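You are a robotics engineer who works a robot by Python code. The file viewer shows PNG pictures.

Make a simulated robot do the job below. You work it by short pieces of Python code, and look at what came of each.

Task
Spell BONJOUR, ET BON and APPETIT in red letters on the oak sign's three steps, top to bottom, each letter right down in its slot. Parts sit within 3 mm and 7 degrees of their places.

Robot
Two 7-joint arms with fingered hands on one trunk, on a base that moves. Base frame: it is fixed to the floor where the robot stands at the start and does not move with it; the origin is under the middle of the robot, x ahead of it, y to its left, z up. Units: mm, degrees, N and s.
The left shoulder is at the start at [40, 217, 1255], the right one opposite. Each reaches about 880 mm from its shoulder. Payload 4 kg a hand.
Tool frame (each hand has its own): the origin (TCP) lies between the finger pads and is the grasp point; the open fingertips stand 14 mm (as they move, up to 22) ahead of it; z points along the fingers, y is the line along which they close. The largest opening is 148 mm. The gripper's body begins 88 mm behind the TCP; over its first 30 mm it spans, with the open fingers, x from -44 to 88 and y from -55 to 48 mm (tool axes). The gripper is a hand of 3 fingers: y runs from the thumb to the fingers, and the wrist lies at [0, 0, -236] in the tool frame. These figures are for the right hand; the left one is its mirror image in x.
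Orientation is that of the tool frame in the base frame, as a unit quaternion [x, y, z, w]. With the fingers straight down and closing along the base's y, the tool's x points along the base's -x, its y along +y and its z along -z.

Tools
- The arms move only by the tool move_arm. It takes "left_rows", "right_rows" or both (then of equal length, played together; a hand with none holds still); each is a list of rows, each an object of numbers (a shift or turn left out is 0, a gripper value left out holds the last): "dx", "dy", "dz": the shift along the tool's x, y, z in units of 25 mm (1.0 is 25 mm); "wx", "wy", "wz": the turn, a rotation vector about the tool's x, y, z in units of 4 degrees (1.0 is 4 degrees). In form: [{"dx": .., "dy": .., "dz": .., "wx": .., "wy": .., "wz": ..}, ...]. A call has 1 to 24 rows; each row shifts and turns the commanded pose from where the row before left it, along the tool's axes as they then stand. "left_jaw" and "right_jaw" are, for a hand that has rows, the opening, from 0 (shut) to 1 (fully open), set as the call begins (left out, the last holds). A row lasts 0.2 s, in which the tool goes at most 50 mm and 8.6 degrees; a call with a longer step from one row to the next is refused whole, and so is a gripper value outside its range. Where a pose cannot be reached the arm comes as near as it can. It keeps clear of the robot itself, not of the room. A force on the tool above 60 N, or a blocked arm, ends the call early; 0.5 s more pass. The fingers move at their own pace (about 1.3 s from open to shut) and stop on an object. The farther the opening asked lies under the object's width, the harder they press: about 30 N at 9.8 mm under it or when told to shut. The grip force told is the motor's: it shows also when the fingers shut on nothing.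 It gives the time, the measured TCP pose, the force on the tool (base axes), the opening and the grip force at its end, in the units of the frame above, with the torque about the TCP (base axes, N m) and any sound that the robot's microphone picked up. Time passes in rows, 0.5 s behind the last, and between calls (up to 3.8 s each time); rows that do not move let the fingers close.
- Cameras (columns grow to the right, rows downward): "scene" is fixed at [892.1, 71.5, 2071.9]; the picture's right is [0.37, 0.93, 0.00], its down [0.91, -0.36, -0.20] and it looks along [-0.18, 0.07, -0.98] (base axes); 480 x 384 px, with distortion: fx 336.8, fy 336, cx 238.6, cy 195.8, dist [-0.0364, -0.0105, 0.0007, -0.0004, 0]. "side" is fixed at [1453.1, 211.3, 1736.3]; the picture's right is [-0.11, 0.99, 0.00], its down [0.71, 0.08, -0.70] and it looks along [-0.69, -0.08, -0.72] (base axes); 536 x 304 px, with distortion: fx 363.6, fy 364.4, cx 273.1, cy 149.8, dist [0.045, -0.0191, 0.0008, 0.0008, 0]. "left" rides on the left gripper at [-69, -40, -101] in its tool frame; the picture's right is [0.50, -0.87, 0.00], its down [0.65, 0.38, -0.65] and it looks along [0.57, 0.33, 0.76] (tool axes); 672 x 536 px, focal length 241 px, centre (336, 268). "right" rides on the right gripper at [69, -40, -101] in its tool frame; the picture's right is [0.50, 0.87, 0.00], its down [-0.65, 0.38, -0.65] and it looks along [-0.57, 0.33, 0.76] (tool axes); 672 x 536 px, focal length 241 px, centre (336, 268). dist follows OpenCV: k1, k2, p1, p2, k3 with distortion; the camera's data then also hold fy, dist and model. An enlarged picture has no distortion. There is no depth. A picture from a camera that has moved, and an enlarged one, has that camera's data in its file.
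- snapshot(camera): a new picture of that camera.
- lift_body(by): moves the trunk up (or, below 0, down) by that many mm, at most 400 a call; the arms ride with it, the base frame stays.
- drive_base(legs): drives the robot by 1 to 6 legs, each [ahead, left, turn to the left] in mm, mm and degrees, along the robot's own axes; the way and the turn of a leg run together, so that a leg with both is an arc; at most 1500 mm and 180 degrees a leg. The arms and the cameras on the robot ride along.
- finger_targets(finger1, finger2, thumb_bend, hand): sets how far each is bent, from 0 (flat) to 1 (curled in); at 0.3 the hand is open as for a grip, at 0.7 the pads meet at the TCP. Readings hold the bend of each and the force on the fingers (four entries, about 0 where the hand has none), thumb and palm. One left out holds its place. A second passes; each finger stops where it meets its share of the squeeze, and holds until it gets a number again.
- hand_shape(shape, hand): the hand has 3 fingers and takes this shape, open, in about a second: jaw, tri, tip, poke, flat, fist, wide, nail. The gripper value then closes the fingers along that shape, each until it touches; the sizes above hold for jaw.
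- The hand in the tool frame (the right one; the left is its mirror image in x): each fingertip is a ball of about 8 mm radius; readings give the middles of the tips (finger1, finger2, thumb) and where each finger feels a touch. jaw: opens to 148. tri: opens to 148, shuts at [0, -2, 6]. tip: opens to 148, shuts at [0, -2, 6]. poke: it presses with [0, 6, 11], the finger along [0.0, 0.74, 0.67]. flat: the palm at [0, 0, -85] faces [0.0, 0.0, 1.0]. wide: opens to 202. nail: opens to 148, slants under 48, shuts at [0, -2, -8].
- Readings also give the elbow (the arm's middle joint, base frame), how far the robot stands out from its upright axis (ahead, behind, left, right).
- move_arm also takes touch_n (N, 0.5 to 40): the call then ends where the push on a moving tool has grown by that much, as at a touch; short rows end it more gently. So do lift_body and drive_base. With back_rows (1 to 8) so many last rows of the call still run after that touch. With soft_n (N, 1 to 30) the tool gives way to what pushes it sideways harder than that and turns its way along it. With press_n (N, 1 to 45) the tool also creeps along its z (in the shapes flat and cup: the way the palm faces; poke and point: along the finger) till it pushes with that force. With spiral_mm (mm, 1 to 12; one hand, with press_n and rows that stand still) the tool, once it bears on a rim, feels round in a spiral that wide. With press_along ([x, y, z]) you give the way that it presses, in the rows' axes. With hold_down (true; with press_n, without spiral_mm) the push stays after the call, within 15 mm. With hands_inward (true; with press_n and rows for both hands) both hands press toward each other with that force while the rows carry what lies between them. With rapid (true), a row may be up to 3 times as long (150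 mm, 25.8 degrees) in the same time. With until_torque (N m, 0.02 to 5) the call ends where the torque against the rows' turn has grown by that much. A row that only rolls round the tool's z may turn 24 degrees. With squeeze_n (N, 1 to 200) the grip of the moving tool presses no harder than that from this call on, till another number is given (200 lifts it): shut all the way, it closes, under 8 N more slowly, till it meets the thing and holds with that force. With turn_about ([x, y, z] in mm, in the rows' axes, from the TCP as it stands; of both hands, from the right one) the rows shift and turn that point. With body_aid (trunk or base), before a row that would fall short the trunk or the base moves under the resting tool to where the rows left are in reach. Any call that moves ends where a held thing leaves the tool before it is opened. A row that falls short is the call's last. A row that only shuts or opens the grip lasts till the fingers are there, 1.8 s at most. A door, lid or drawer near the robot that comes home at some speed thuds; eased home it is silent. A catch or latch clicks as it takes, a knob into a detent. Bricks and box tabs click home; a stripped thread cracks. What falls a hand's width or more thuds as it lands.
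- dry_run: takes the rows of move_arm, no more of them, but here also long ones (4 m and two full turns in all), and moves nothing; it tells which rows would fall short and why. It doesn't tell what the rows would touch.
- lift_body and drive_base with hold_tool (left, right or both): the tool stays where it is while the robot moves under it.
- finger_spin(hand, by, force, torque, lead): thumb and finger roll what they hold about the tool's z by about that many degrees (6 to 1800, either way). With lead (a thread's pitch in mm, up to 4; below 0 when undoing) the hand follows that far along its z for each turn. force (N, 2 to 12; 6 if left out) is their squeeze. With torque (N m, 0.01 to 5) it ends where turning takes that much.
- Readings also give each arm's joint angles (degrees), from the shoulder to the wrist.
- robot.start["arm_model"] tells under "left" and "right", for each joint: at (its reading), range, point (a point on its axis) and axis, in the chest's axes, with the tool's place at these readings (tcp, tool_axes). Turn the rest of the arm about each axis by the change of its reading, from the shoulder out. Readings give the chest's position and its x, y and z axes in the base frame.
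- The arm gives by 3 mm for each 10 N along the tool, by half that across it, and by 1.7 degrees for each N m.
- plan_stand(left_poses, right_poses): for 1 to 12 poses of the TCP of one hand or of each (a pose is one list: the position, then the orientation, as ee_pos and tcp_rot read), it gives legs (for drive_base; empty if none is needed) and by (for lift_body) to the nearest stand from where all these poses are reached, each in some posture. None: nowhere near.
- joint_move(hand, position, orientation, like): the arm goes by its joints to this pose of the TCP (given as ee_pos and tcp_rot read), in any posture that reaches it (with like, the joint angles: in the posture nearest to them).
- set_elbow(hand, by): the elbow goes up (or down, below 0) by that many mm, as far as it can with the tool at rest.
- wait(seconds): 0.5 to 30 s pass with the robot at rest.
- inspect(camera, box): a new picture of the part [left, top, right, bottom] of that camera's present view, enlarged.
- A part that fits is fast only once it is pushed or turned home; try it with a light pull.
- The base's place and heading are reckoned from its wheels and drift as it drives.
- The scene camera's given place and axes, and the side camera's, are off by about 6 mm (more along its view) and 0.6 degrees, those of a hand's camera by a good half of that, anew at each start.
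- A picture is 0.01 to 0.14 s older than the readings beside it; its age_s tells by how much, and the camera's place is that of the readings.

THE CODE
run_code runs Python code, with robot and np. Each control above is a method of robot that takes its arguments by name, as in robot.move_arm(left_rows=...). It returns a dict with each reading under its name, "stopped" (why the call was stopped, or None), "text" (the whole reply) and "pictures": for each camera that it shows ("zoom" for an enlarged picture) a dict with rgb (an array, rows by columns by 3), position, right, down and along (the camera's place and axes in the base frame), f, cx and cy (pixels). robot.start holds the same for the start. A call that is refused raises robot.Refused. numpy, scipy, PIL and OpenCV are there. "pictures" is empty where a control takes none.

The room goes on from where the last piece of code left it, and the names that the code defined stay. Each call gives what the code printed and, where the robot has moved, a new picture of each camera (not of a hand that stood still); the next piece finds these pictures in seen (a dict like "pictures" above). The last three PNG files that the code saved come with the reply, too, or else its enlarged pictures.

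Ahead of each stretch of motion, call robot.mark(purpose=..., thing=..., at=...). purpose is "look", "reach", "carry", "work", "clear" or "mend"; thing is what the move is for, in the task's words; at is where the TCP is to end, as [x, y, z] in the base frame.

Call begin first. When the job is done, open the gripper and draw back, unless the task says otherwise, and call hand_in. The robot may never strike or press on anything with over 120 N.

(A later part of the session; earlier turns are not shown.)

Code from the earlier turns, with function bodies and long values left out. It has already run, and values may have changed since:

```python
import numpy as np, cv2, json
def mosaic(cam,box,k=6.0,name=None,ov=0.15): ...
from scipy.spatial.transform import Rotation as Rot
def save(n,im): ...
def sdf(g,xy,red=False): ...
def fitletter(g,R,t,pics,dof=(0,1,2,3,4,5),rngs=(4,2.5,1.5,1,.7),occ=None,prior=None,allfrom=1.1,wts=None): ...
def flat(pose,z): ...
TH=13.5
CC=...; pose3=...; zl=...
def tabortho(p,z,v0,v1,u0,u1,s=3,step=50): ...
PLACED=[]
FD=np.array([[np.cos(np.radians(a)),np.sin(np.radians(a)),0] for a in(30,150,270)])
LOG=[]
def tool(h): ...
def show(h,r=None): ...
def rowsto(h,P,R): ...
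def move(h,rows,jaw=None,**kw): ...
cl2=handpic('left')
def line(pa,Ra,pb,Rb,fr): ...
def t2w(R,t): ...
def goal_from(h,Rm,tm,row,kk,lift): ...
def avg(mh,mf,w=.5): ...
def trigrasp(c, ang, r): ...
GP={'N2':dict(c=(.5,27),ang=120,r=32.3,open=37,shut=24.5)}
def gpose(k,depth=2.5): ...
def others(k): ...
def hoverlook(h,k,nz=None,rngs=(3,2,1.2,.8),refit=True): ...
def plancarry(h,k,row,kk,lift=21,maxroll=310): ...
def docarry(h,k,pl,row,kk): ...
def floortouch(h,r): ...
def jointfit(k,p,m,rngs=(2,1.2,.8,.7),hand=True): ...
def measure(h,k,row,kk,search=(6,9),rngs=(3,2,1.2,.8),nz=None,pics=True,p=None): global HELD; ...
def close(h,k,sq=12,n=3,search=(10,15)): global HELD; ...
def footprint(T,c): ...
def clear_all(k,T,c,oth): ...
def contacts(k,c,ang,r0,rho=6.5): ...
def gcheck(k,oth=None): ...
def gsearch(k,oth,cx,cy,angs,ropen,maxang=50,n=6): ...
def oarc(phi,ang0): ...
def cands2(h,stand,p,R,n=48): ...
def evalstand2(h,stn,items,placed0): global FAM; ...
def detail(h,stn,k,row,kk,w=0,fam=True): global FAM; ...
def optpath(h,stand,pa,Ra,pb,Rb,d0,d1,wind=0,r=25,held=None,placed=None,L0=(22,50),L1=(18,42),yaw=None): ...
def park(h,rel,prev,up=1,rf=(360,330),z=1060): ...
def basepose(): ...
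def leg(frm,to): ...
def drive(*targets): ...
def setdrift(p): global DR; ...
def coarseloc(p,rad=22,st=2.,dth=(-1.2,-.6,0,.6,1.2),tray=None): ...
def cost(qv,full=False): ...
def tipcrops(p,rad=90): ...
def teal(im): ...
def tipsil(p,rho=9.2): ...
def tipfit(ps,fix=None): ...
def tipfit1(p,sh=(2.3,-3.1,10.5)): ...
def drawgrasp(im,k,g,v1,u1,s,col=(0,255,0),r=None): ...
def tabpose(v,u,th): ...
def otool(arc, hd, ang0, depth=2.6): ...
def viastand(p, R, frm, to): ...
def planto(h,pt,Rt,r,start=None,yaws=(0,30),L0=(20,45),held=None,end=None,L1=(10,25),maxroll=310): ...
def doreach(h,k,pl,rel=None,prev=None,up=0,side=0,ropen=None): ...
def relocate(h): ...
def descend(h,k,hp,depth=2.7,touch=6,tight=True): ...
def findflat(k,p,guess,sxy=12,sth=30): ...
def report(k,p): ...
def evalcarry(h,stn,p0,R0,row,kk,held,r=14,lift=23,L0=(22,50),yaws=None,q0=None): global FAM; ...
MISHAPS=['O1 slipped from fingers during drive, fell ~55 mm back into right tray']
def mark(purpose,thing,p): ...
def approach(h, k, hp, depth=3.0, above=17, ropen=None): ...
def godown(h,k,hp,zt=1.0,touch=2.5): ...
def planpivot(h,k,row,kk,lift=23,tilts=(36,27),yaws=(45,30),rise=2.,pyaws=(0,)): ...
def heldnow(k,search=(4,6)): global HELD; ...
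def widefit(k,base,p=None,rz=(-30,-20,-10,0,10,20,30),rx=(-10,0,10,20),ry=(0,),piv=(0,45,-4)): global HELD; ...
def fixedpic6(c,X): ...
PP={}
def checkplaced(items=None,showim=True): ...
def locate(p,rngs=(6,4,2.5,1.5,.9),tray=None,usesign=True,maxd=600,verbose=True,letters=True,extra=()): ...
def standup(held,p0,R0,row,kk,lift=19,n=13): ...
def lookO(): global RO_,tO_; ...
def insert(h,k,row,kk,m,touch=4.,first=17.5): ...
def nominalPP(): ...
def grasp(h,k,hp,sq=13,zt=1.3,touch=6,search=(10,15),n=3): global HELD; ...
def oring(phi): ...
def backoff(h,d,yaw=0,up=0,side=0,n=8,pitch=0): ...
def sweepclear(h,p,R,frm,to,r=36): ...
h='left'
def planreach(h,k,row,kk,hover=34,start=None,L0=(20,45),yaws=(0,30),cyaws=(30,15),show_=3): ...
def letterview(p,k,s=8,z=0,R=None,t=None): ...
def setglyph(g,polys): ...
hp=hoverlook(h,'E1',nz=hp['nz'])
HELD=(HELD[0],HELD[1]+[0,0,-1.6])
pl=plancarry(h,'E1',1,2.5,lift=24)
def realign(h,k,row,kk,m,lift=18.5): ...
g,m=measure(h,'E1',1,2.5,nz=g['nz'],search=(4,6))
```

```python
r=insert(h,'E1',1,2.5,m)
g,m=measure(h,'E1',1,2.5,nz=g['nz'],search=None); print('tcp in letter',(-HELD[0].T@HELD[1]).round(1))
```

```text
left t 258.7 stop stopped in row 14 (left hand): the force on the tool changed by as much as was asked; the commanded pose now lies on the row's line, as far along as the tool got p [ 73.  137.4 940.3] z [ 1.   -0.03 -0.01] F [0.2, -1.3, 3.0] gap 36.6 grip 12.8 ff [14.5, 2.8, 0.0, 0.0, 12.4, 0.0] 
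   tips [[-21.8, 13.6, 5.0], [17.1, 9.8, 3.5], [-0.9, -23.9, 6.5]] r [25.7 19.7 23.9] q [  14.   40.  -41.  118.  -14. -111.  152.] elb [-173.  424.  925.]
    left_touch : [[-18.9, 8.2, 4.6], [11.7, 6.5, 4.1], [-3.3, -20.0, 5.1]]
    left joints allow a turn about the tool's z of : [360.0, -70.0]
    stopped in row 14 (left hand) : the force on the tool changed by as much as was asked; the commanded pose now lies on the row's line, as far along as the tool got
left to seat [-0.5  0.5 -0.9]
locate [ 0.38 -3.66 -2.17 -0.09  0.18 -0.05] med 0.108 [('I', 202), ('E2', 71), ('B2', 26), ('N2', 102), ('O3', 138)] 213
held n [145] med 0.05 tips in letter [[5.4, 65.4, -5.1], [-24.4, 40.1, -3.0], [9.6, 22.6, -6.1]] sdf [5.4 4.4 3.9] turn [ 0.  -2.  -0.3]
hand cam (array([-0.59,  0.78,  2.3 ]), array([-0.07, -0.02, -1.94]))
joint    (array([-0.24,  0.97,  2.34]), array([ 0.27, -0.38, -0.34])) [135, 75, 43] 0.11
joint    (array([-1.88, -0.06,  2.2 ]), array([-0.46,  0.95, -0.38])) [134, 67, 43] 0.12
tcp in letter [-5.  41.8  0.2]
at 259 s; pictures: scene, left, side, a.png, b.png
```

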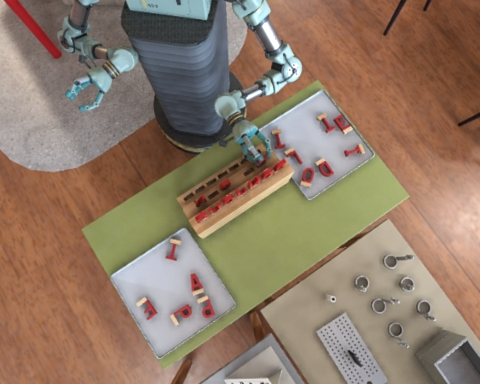

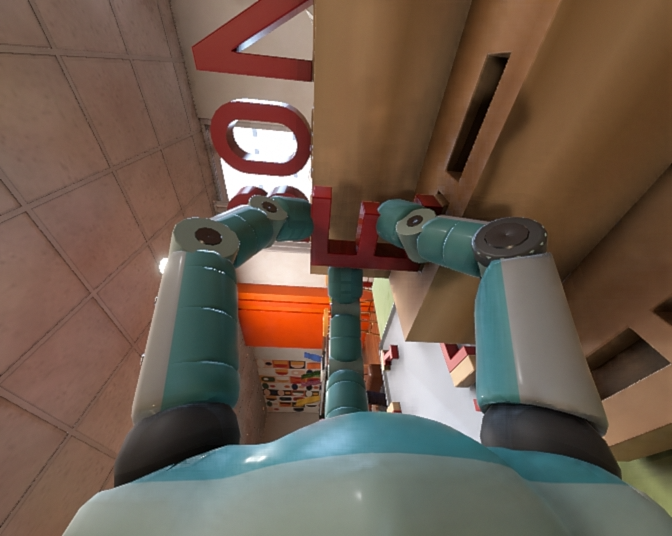

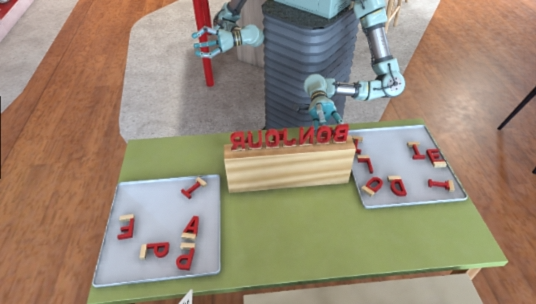

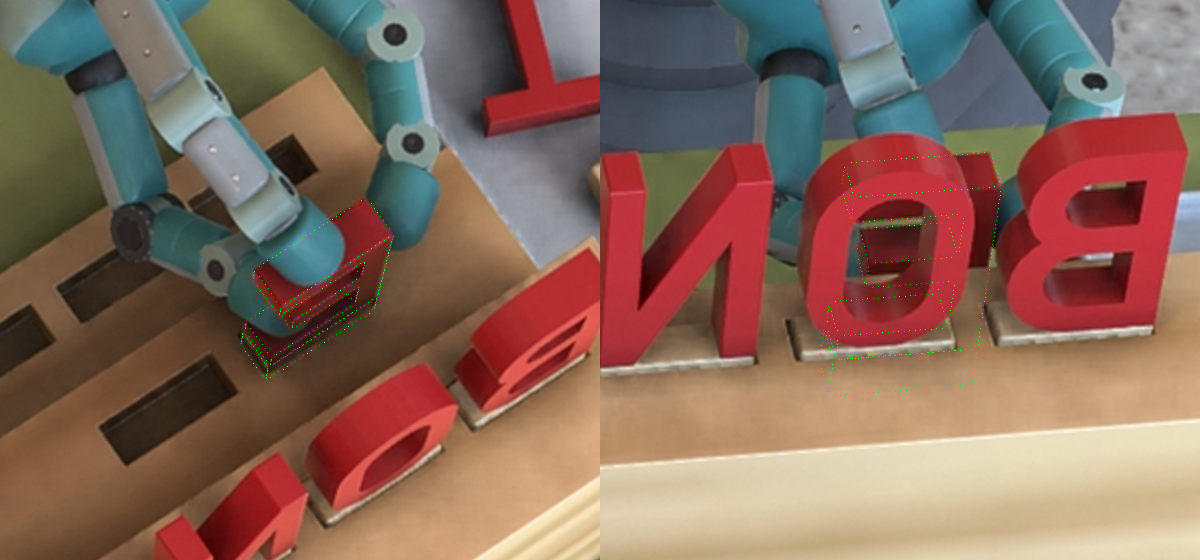

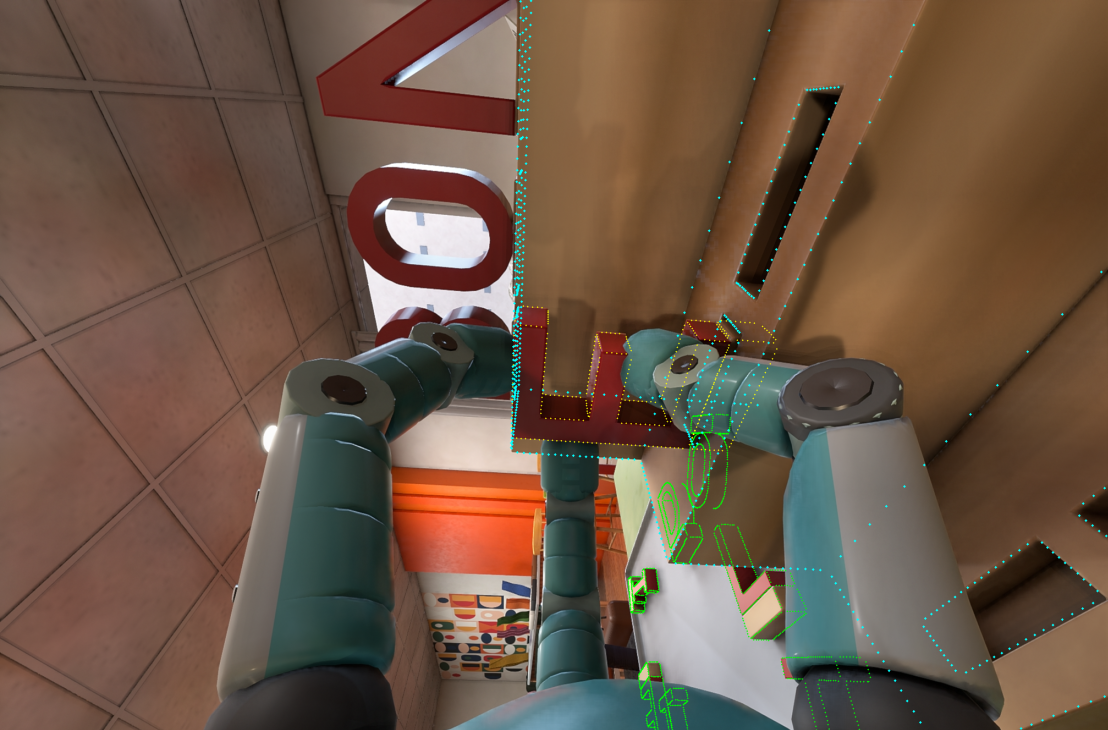

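```python
PLACED.append(('E1',1,2.5)); nominalPP(); setdrift(g)
def fingerpts(r):
    out=[]
    for e in FD:
        t=e*r+[0,0,6.]; dj=e*np.interp(r,[8,38,82],[23,49,80])+[0,0,np.interp(r,[8,38,82],[-7,-11,-14])]; kn=e*np.interp(r,[8,38,82],[48,61,69])+[0,0,np.interp(r,[8,38,82],[-37,-41,-45])]
        out.append([(t,8.3)]+[(t+(dj-t)*s,8.3+1.5*s) for s in(.25,.5,.75,1)]+[(dj+(kn-dj)*s,10.5) for s in(.25,.5,.75,1)])
    return np.array([[p for p,_ in f] for f in out]),np.array([[q for _,q in f] for f in out])
def d3(g_,X):
    s=sdf(g_,X[...,:2]); z=np.abs(X[...,2]+TH/2)-TH/2; return np.where((s<0)&(z<0),np.maximum(s,z),np.hypot(np.maximum(s,0),np.maximum(z,0)))
def slotclear(k,row,kk,held,r,shift=(0,0),placed=None,own=True):
    Rl,tl=held; F,Rr=fingerpts(r); X=(F-tl)@Rl+np.r_[shift,0]; res={}
    if own: res['own']=(d3(k[0],X)-Rr).min(1)
    for k2,r2,kk2 in (PLACED if placed is None else placed):
        if r2==row and k2!=k and abs(kk2-kk)<1.6: res[k2]=(d3(k2[0],X+[(kk2-kk)*51,0,0])-Rr).min(1)
    res['step']=(np.hypot(np.maximum(X[...,1]+2,0),np.maximum(X[...,2]-(21-TH/2),0))-Rr).min(1); return res
def bestrelease(k,row,kk,rs,xs=np.arange(-8,8.1,1),ys=np.arange(-4,8.1,1)):
    res=[]
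    for r_ in rs:
        c=[(min(min(v.min() for v in slotclear(k,row,kk,HELD,r_,(x,y)).values()),3.)-.12*np.hypot(x,y),x,y) for x in xs for y in ys]; s_,x,y=max(c)
        print(r_,(x,y),{a:b.round(1).tolist() for a,b in slotclear(k,row,kk,HELD,r_,(x,y)).items()})
bestrelease('E1',1,2.5,(29,31,33,35))
pt,Rt=gpose('T2',1.); NOM=(Rt.T,-Rt.T@pt)
for r_ in(13,17,19,21): print('T2',r_,{a:b.round(1).tolist() for a,b in slotclear('T2',1,1.5,NOM,r_).items()})
```

```text
drift [ 1.85 -1.53  0.    0.14] nz [ 0.06  0.01  0.04 -0.01  0.19 -0.04]
29 (np.float64(6.0), np.float64(3.0)) {'own': [-0.5, 2.7, -1.2], 'step': [32.6, 64.7, 0.6]}
31 (np.float64(7.0), np.float64(5.0)) {'own': [0.5, 6.5, 0.1], 'step': [34.5, 68.5, 1.4]}
33 (np.float64(8.0), np.float64(7.0)) {'own': [1.5, 10.3, 1.5], 'step': [36.4, 72.3, 2.2]}
35 (np.float64(8.0), np.float64(8.0)) {'own': [3.5, 13.1, 1.9], 'step': [37.3, 75.1, 2.1]}
T2 13 {'own': [-2.1, -2.1, -4.0], 'E1': [35.2, 6.9, 23.7], 'step': [24.7, 24.7, 58.0]}
T2 17 {'own': [-0.1, -0.1, 0.0], 'E1': [38.9, 4.6, 24.5], 'step': [23.6, 23.6, 62.0]}
T2 19 {'own': [0.9, 0.9, 2.0], 'E1': [40.8, 3.7, 25.1], 'step': [23.1, 23.1, 64.0]}
T2 21 {'own': [1.9, 1.9, 4.0], 'E1': [42.7, 2.8, 25.7], 'step': [22.5, 22.5, 66.0]}
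at 259 s; pictures: none, as the robot has not moved
```

```python
GP['T2']=dict(c=(0,51.3),ang=0,r=14,open=21,shut=10); gcheck('T2')
o=planreach(h,'T2',1,1.5,yaws=(0,20,35),cyaws=(30,15),show_=5)
```

```text
T2 open tips [[0.0, 72.3], [18.2, 40.8], [-18.2, 40.8]] own [4.3 2.2 2.2] tray [29. 42.  6.] contacts [[0.0, 66.0, 15.0, 0.0], [12.0, 45.0, 14.0, 52.0], [-12.0, 45.0, 14.0, 52.0]]
cost 7182 | reach yaw 0 roll 216 m 19 j 19 viol 4 n 32 [  -6.   62.   25.   84.  106. -129. -111.] | carry yaw 15 roll -3 m 19 j 15 [  27.   35.  -50.  112.   -6. -121.  -60.] 
    dry None | all None
cam -60 ok
at 259 s; pictures: scene, side
```

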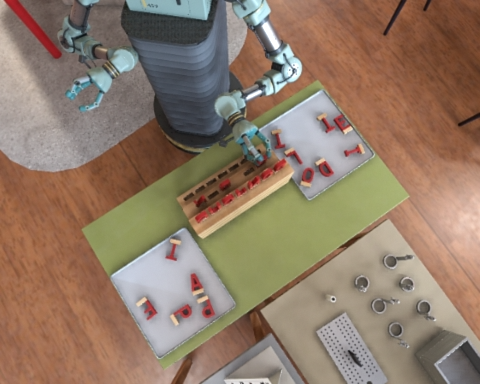

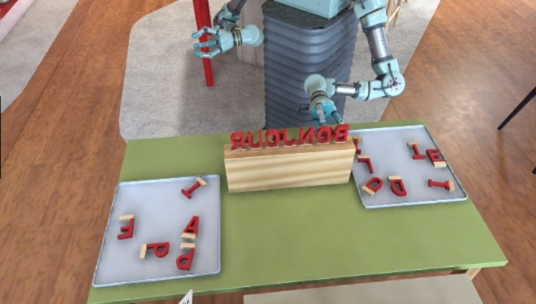

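```python
YAW=o[0][2]; r=doreach(h,'T2',o[0][1],rel=32,prev='E1',up=6,side=-7)
checkplaced(); nominalPP()
if not r['stopped']: hp=hoverlook(h,'T2'); report('T2',hp); save('b',letterview(hp,'T2'))
```

```text
left t 266.7 stop None p [ 97.5 462.1 855.2] z [-0.  0. -1.] F [-0.3, 0.1, 0.3] gap 26.2 grip 0.0 ff [0.0, 0.0, 0.0, 0.0, 0.1, 0.0] 
   tips [[-17.8, 10.9, 6.8], [18.0, 10.2, 5.8], [-0.1, -21.3, 5.6]] r [20.9 20.7 21.3] q [   1.   96.  -32.   86.  119.  -71. -130.] elb [-123.  574. 1227.]
    left joints allow a turn about the tool's z of : [40.0, -340.0]
err [ 2.6 -0.3  1.9]
placed E1 [-0.2 -0.4  2. ] [-0.1  0.  -0.4] [7] 0.12
locate [-1.75 -5.57 -2.05 -0.49 -0.13 -0.08] med 0.101 [('I', 118), ('D', 154), ('O2', 20), ('L', 128), ('E2', 323), ('T2', 101), ('T3', 74)] 48
letter refit [101] [-0.01 -0.05 -0.08] 0.07
true-read [ 0.88  5.04 -1.49] [-0.32  0.4  -0.02]
T2 at [ 43.7 465.6 816.8] heading -3.6 tips in letter [[-22.8, 43.5, 30.1], [13.0, 44.2, 31.3], [-5.1, 75.7, 31.1]] tcp [-5.  54.5 36.9]
at 267 s; pictures: scene, left, side, c.png, a.png, b.png
```

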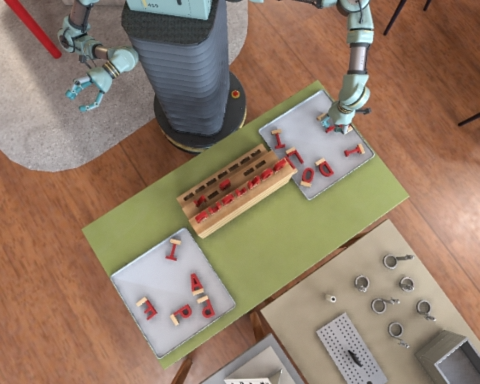

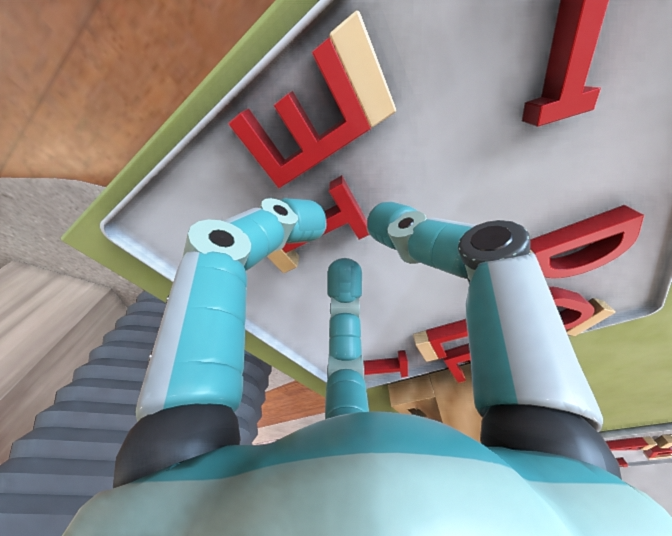

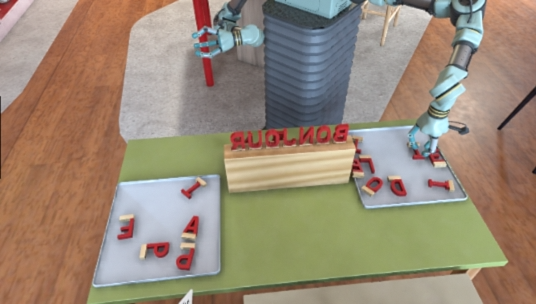

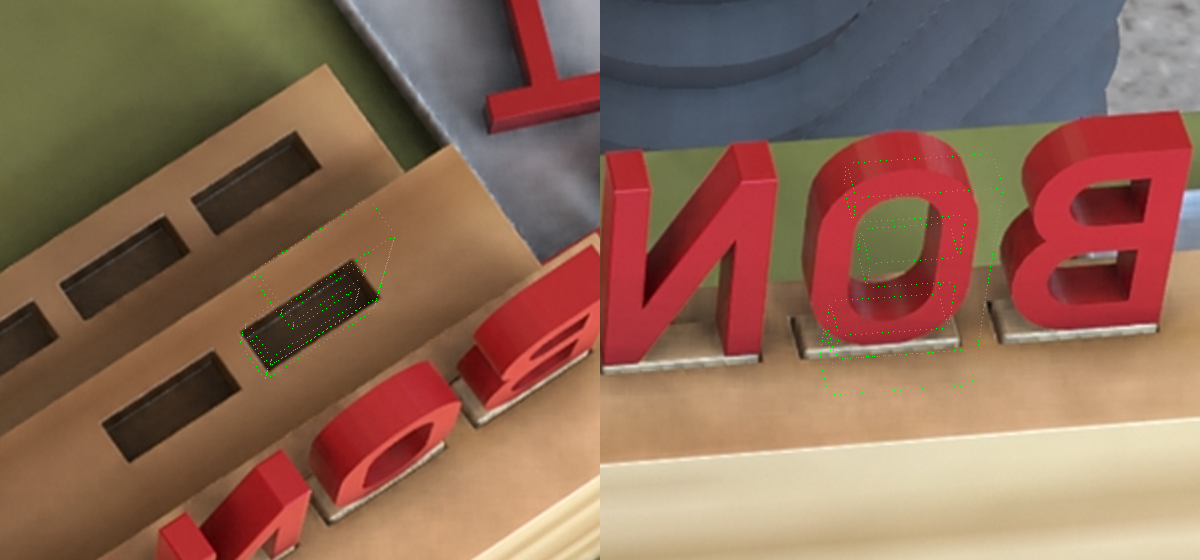

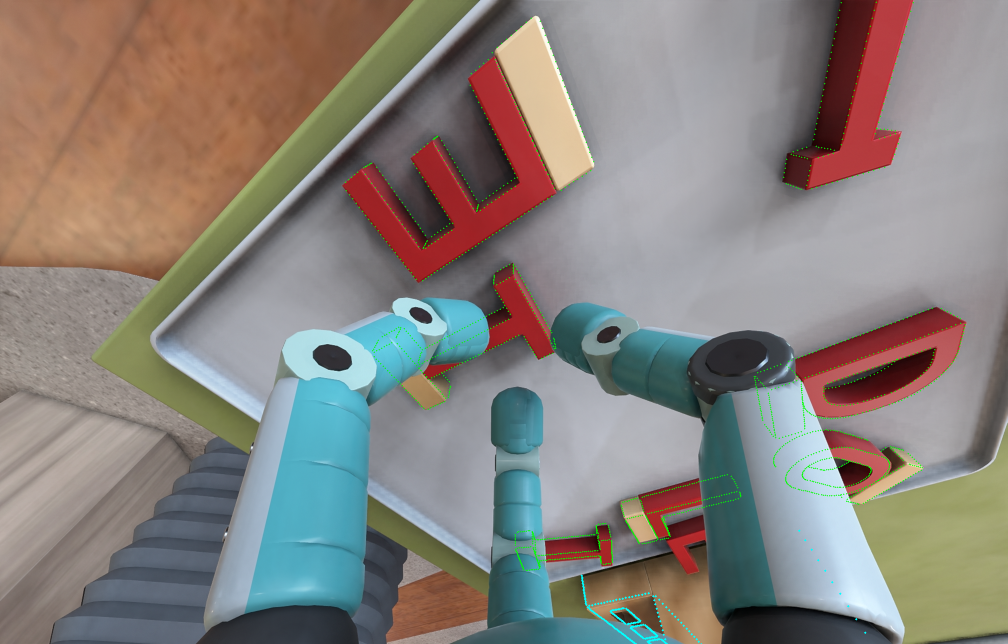

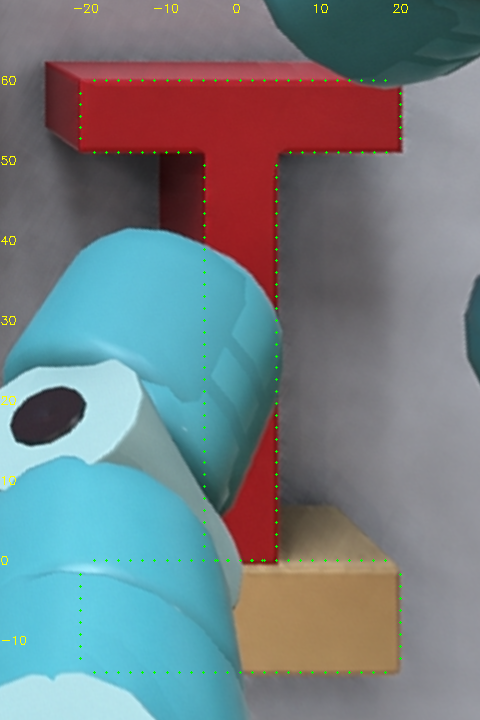

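```python
MISHAPS.append('E1 came out of its slot with the retreating hand and fell into the left tray by the sign')
PLACED.remove(('E1',1,2.5)); PP.pop('E1',None)
for hh,t_ in LOG[-2:]:
    L_=dict(l.split(': ',1) for l in t_.split('\n') if ': ' in l); print({k:v for k,v in L_.items() if k.startswith('left') or k in('t','sound') or 'sound' in k or 'hear' in k}); print(t_[-300:])
sl=mosaic('scene',(250,80,385,210),k=6,ov=.08); sl['cam']='scene'; save('a',tabortho(sl,zl,-70,300,150,560,s=2.6))
sd=mosaic('side',(325,125,415,205),k=6,ov=.08); sd['cam']='side'; save('b',cv2.resize(sd['rgb'],None,fx=2,fy=2,interpolation=cv2.INTER_CUBIC))
z_=robot.inspect(camera='left',box=[350,300,500,420])['pictures']['zoom']; save('c',z_['rgb'])
checkplaced(PLACED,False); nominalPP()
```

```text
{'t': '261.2', 'left_ee_pos': '[541.9, 361.7, 945.0]', 'left_tcp_rot': '[0.562, 0.488, 0.577, 0.336]', 'left_wrist_force': '[0.7, -0.7, 0.3]', 'left_torque': '[0.02, -0.01, 0.0]', 'left_finger_gap': '48.5', 'left_gripper_force': '0.1', 'left_shape': 'tri', 'left_bend': '[0.57, 0.58, 0.57]', 'left_finger forces': '[0.0, 0.1, 0.0, 0.0, 0.0, 0.0]', 'left_fingertips': '[[-27.5, 16.7, 6.3], [27.5, 14.1, 5.5], [0.3, -31.7, 4.9]]', 'left_joint angles': '[9.2, 56.5, -45.5, 131.6, 3.2, -124.2, 115.2]', 'left_elbow': '[284.8, 598.6, 989.0]', "left joints allow a turn about the tool's z of": '[350.0, -140.0]'}
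 about the tool's z of: [350.0, -140.0]
trunk travel left (down, up): [-375.0, 131.0]
robot x, y, heading: [-59.9, 211.5, -31.0]
stands out: [474.0, 276.0, 586.0, 489.0]
chest position: [-58.3, 207.9, 1204.6]
chest axes: [[0.8571, -0.5151, -0.0024], [0.5151, 0.8571, -0.0006], [0.0024, -0.0007, 1.0]]
{'t': '266.7', 'left_ee_pos': '[535.0, 610.8, 855.2]', 'left_tcp_rot': '[0.758, -0.652, -0.002, 0.001]', 'left_wrist_force': '[-0.3, 0.1, 0.3]', 'left_torque': '[-0.03, 0.01, -0.01]', 'left_finger_gap': '26.2', 'left_gripper_force': '0.0', 'left_shape': 'tri', 'left_bend': '[0.63, 0.63, 0.63]', 'left_finger forces': '[0.0, 0.0, 0.0, 0.0, 0.1, 0.0]', 'left_fingertips': '[[-17.8, 10.9, 6.8], [18.0, 10.2, 5.8], [-0.1, -21.3, 5.6]]', 'left_joint angles': '[1.2, 96.1, -32.0, 85.5, 119.1, -70.6, -129.7]', 'left_elbow': '[296.1, 673.6, 1226.9]', "left joints allow a turn about the tool's z of": '[40.0, -340.0]'}
rn about the tool's z of: [40.0, -340.0]
trunk travel left (down, up): [-375.0, 131.0]
robot x, y, heading: [-59.9, 211.5, -31.0]
stands out: [439.0, 276.0, 758.0, 489.0]
chest position: [-57.0, 210.0, 1203.9]
chest axes: [[0.8571, -0.5151, -0.0024], [0.5151, 0.8571, -0.0018], [0.0029, 0.0003, 1.0]]
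placed B2 [-0.1  0.5  2.5] [ 0.1 -0.1 -0.1] [148, 176] 0.08
placed N2 [-0.  -0.   2.1] [ 0.  -0.3 -0.2] [171, 210] 0.11
placed J [0.1 1.  1.9] [-0.  -0.3  0.7] [129, 134] 0.16
placed O3 [-0.1  0.5  2. ] [-0.1 -0.3 -0.2] [128, 202] 0.11
placed R [-0.   0.4  1.9] [ 0.1 -0.3  0.2] [153, 241] 0.09
placed U [0.1 0.6 1.7] [ 0.1 -0.3 -0.6] [224, 203] 0.13
placed O1 [0.2 0.1 2.1] [-0.2 -0.4 -0.2] [143, 175] 0.11
placed B1 [-2.2  1.7  2. ] [ 1.8  1.  -0. ] [93] 0.1
placed N1 [-3.   0.8  2. ] [0.3 2.2 0.2] [108] 0.11
at 267 s; pictures: a.png, b.png, c.png
```

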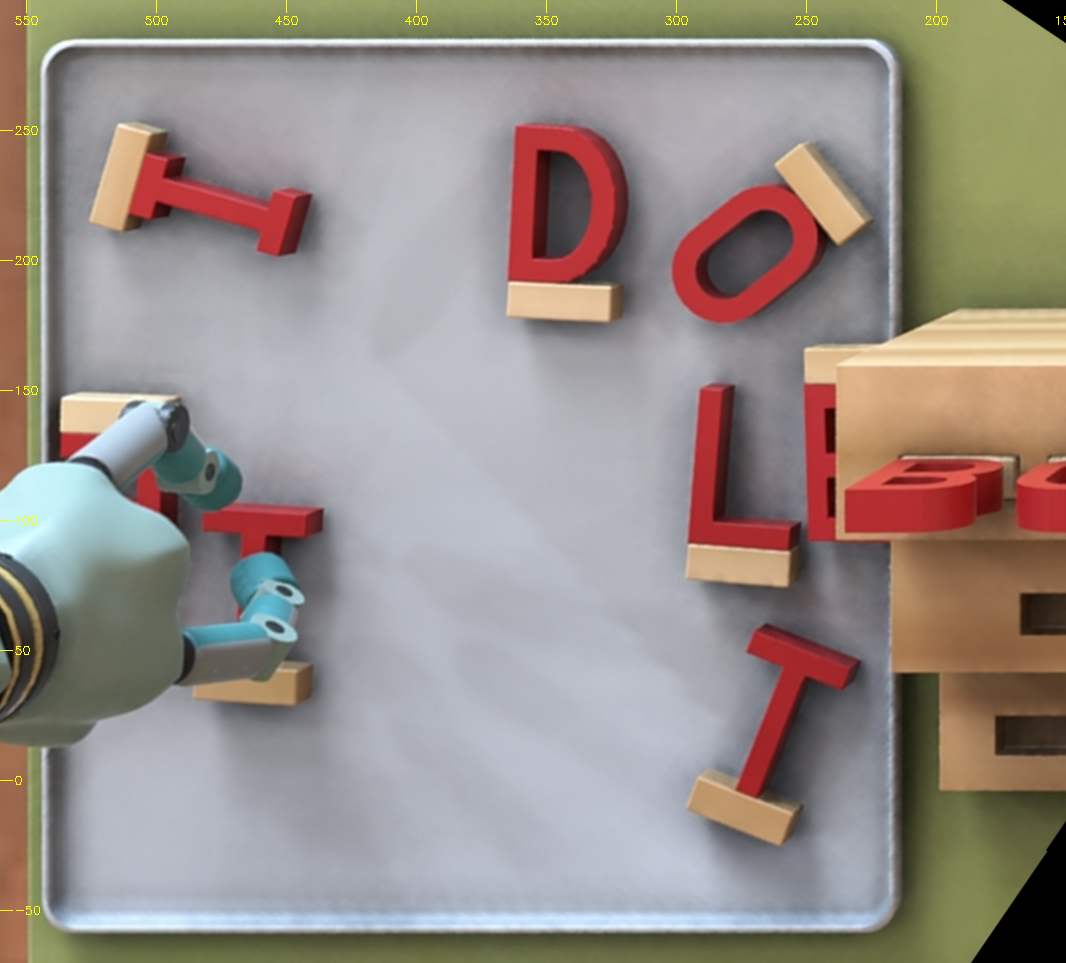

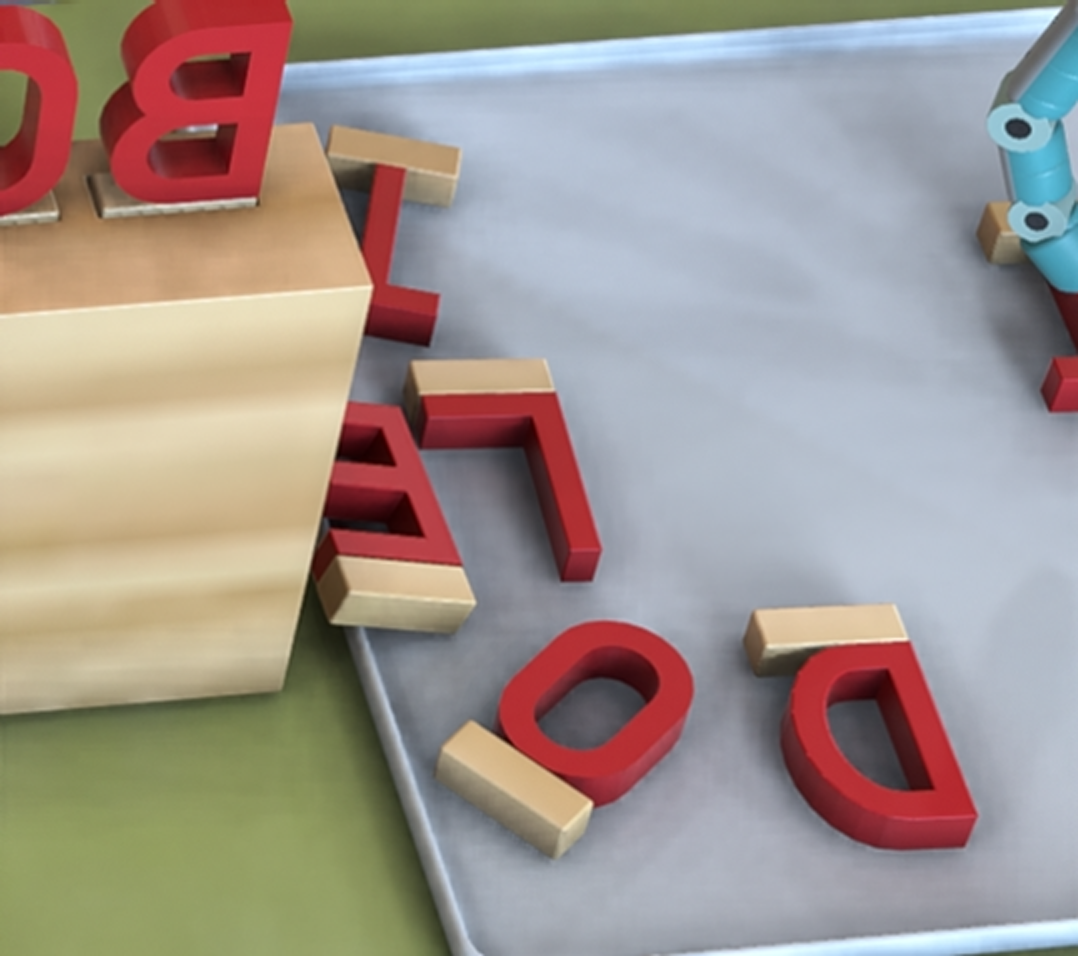

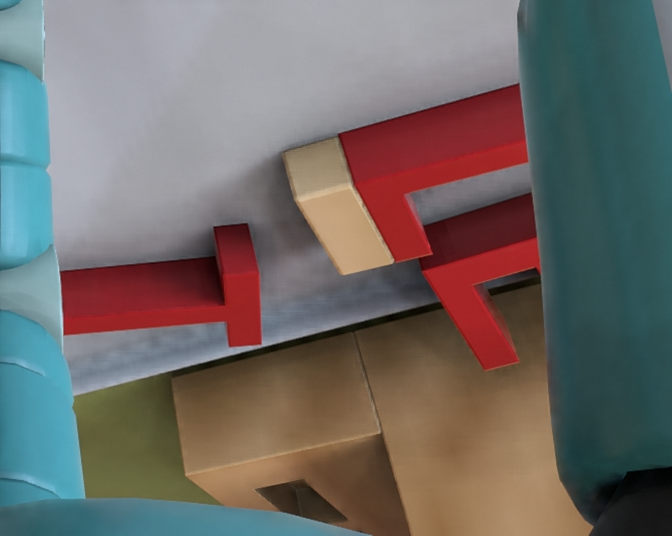

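```python
R_,t_,inf=fitletter('L',*flat(pose3['L'],zl),[sl],dof=(0,1,5),rngs=(6,4,2,1.2,.8),prior=[.02]*6); print('L moved',inf); pose3['L']=np.array([t_[0],t_[1],np.degrees(np.arctan2(R_[1,0],R_[0,0]))])
hp=hoverlook(h,'T2',nz=hp['nz'])
r=grasp(h,'T2',hp,14,zt=1.5)
```

```text
L moved {'n': [270], 'med': 0.15647955408484499, 'x': array([-5.47,  0.25,  0.41])}
locate [-2.16 -4.8  -1.44 -0.13  0.   -0.02] med 0.092 [('I', 119), ('D', 144), ('L', 188), ('E2', 325), ('T2', 101), ('T3', 134)] 93
letter refit [100] [-0.17  0.04 -0.15] 0.05
true-read [ 0.61  4.82 -1.88] [-0.1   0.08  0.02]
err above [-1.4  1.8 -0.5]
left t 269.3 stop None p [ 93.4 456.7 820.4] z [ 0. -0. -1.] F [0.1, 0.6, -0.3] gap 26.2 grip 0.2 ff [0.0, 0.1, 0.0, 0.0, 0.0, 0.0] 
   tips [[-17.8, 10.9, 6.8], [18.0, 10.2, 5.8], [-0.1, -21.3, 5.6]] r [20.9 20.7 21.3] q [   1.   91.  -31.   84.  114.  -70. -128.] elb [-124.  573. 1195.]
    left joints allow a turn about the tool's z of : [40.0, -300.0]
err [-1.  -1.   0.2]
left t 270.7 stop None p [ 93.3 456.5 820.3] z [ 0. -0. -1.] F [-0.6, -0.6, 0.6] gap 14.0 grip 10.2 ff [10.7, 9.5, 0.0, 0.1, 11.4, 0.0] 
   tips [[-11.5, 7.3, 5.0], [9.3, 7.2, 4.4], [0.4, -13.7, 5.4]] r [13.6 11.8 13.7] q [   1.   91.  -31.   84.  114.  -70. -128.] elb [-124.  573. 1195.]
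    left_mean force : [-0.53, 0.09, 0.19]
    left_touch : [[-7.9, 5.0, 5.2], [6.4, 3.9, 5.2], [-0.2, -8.9, 4.7]]
    right_mean force : [-0.12, 0.06, 0.16]
    left joints allow a turn about the tool's z of : [40.0, -300.0]
TCP above face 1.6
held n [109] med 0.05 tips in letter [[-12.2, 43.4, -4.1], [8.6, 42.9, -3.5], [0.2, 64.1, -3.8]] sdf [7.6 4.1 4.1] turn [-1.9  0.   1.4]
at 271 s; pictures: scene, left, side, a.png, b.png
```

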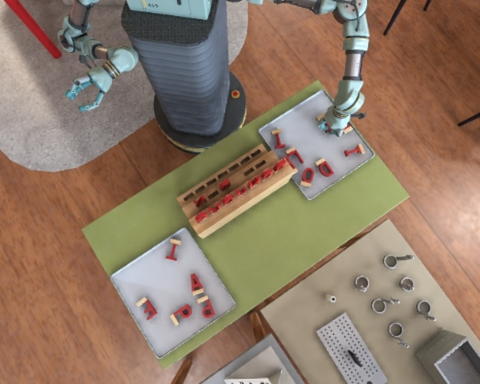

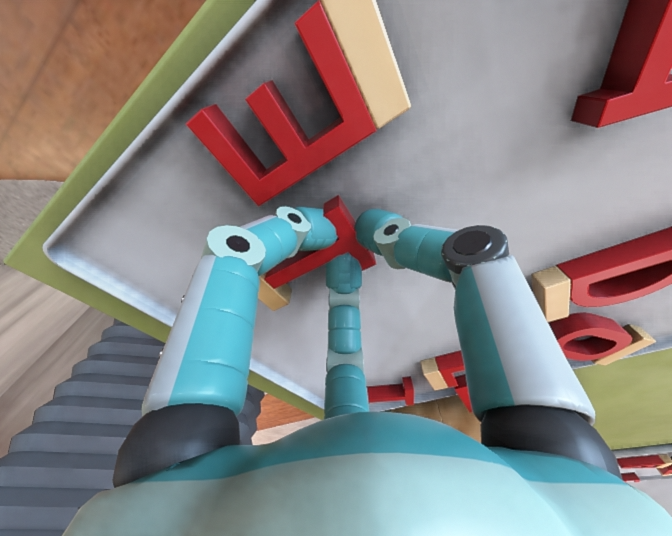

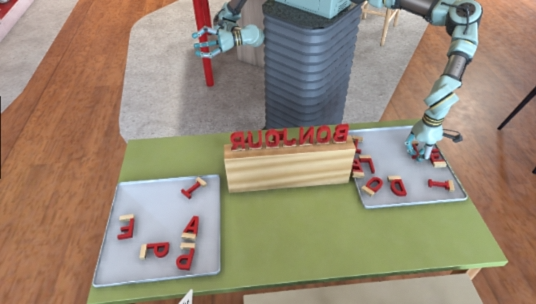

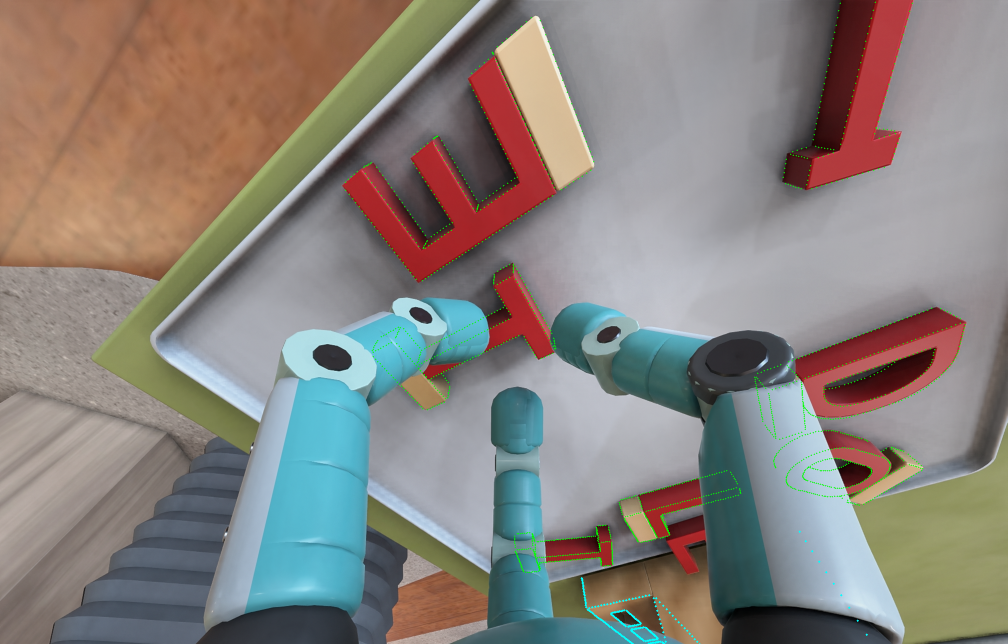

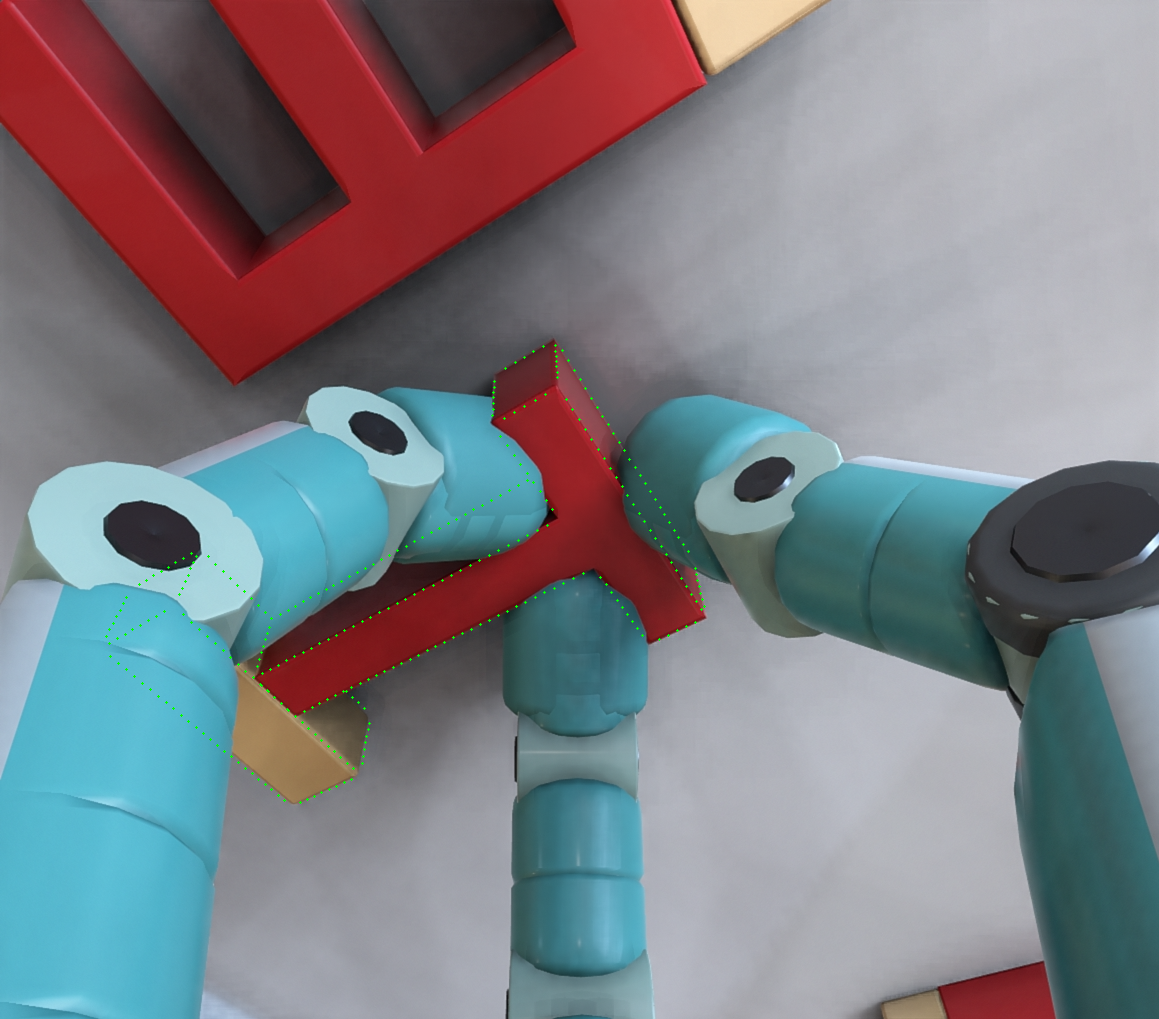

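```python
pl=plancarry(h,'T2',1,1.5,lift=24)
if pl is not None:
    r=docarry(h,'T2',pl,1,1.5)
    if not r['stopped']: g,m=measure(h,'T2',1,1.5,rngs=(4,3,2,1.2,.8))
```

```text
carry roll -1 len 466 m 19 jump 23 viol 1 [  27.   34.  -50.  111.  -10. -119.  -62.] dry: None
rows 17 err [1.5 0.8 0.3] [-0.05 -0.13 -0.07]
left t 275.4 stop None p [ 74.6  77.8 970.3] z [ 1.   -0.    0.04] F [0.8, -0.4, -0.2] gap 13.9 grip 13.6 ff [13.4, 10.8, 0.1, 0.1, 15.5, 0.0] 
   tips [[-12.1, 5.3, 4.7], [10.1, 5.9, 4.1], [0.2, -14.2, 4.5]] r [13.2 11.7 14.2] q [  32.   38.  -59.  113.   -0. -128.  -52.] elb [-124.  357.  958.]
    left_touch : [[-9.2, 2.2, 5.0], [7.7, 2.1, 4.9], [0.0, -8.9, 5.1]]
    left joints allow a turn about the tool's z of : [170.0, -250.0]
locate [-1.08 -2.02 -2.64 -0.09  0.14  0.17] med 0.128 [('O2', 98), ('B2', 163), ('N2', 29), ('J', 33), ('O3', 130), ('R', 62), ('U', 49), ('O1', 81), ('B1', 35), ('N1', 64)] 397
held n [76] med 0.10 tips in letter [[-12.3, 50.2, -3.0], [9.8, 47.9, -3.7], [1.3, 68.6, -5.1]] sdf [0.8 3.1 8.6] turn [ 6.3 -3.9  2.8]
hand cam (array([ 7.77,  0.61, 21.98]), array([-2.8 , -6.6 , -4.21]))
joint    (array([ 2.5 ,  4.51, 22.69]), array([ 0.78, -1.09, -1.41])) [81, 98, 28] 0.14
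joint    (array([ 2.65,  4.4 , 22.7 ]), array([ 0.72, -1.19, -1.38])) [81, 95, 28] 0.16
at 275 s; pictures: scene, left, side, a.png, b.png
```

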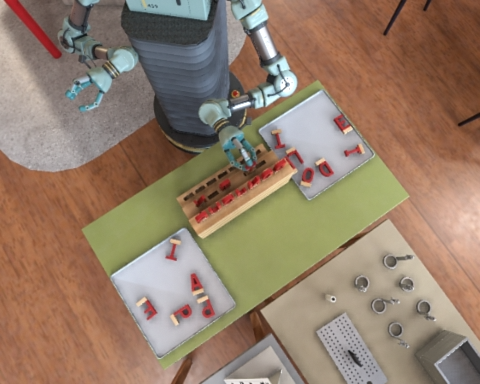

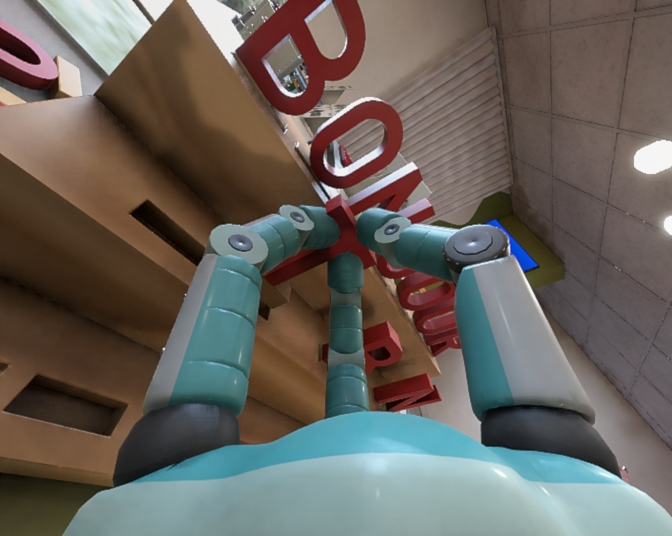

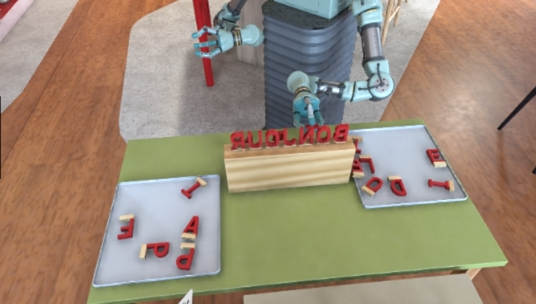

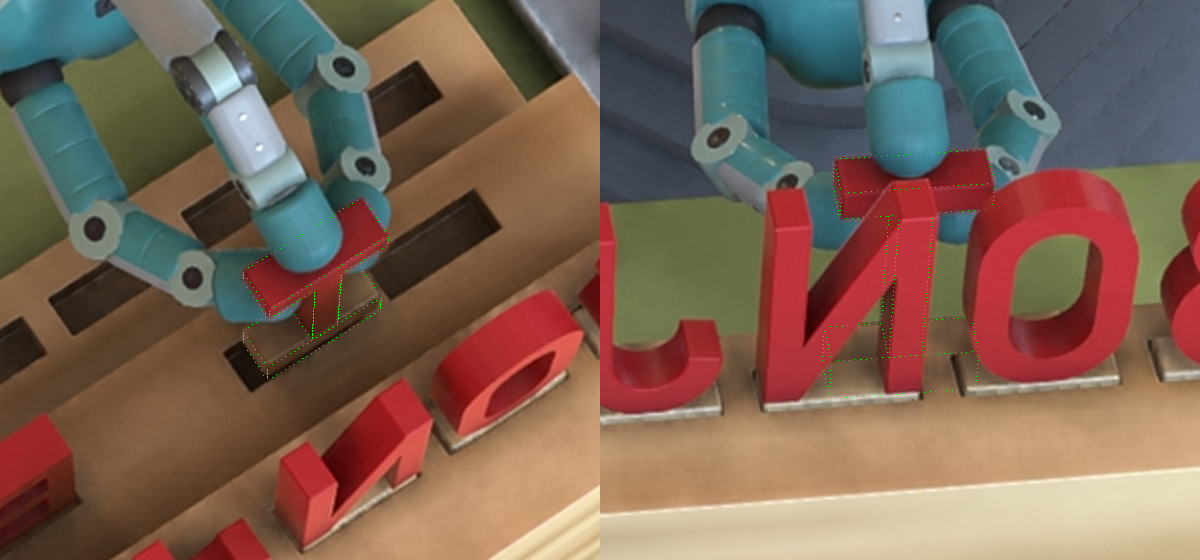

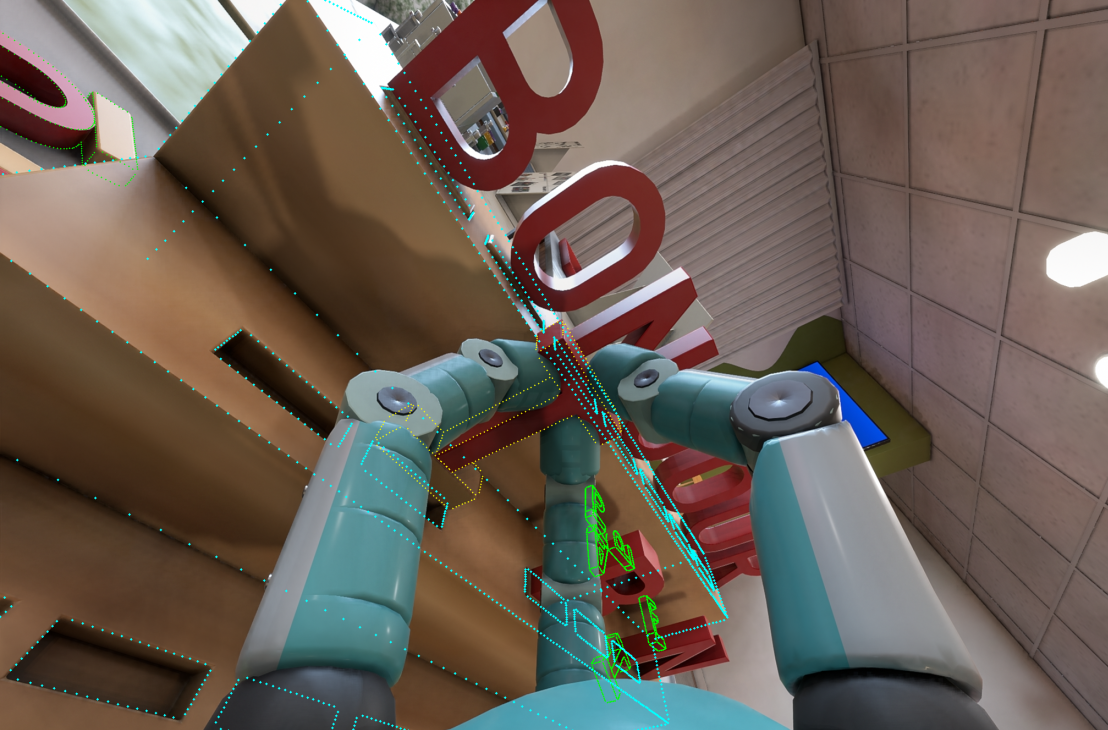

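```python
r=insert(h,'T2',1,1.5,m)
g,m=measure(h,'T2',1,1.5,nz=g['nz'],search=None); print('tcp in letter',(-HELD[0].T@HELD[1]).round(1))
```

```text
left t 279.4 stop stopped in row 16 (left hand): the force on the tool changed by as much as was asked; the commanded pose now lies on the row's line, as far along as the tool got p [ 72.3  72.9 950.2] z [1.   0.02 0.02] F [-0.7, 0.4, 1.7] gap 13.9 grip 14.5 ff [13.1, 9.1, 0.0, 0.2, 17.8, 0.1] 
   tips [[-10.1, 4.9, 5.1], [9.9, 4.3, 5.1], [0.5, -14.9, 6.0]] r [11.2 10.8 14.9] q [  31.   36.  -58.  109.   -2. -128.  -50.] elb [-134.  347.  943.]
    left_touch : [[-8.7, 2.4, 6.0], [8.3, 1.0, 4.5], [0.2, -10.2, 6.5]]
    left joints allow a turn about the tool's z of : [170.0, -250.0]
    stopped in row 16 (left hand) : the force on the tool changed by as much as was asked; the commanded pose now lies on the row's line, as far along as the tool got
left to seat [-1.1 -1.1  0.4]
locate [-1.8  -3.36 -1.43 -0.09  0.09  0.06] med 0.112 [('O2', 85), ('B2', 145), ('N2', 81), ('O3', 134), ('R', 59), ('U', 33), ('O1', 46), ('B1', 41), ('N1', 94)] 404
held n [76] med 0.13 tips in letter [[-10.4, 49.7, -3.4], [9.5, 48.7, -4.4], [1.6, 68.5, -6.3]] sdf [1.3 2.3 8.5] turn [ 5.2 -1.9  3.9]
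hand cam (array([ 5.88, -4.4 ,  1.76]), array([-3.71, -5.21, -1.93]))
joint    (array([ 5.53, -3.98,  1.88]), array([-3.34, -4.73, -0.71])) [70, 31, 9] 0.14
joint    (array([ 4.5 , -3.3 ,  2.14]), array([-2.63, -3.7 , -1.07])) [70, 29, 10] 0.19
tcp in letter [ 0.  53.9  1. ]
at 279 s; pictures: scene, left, side, a.png, b.png
```

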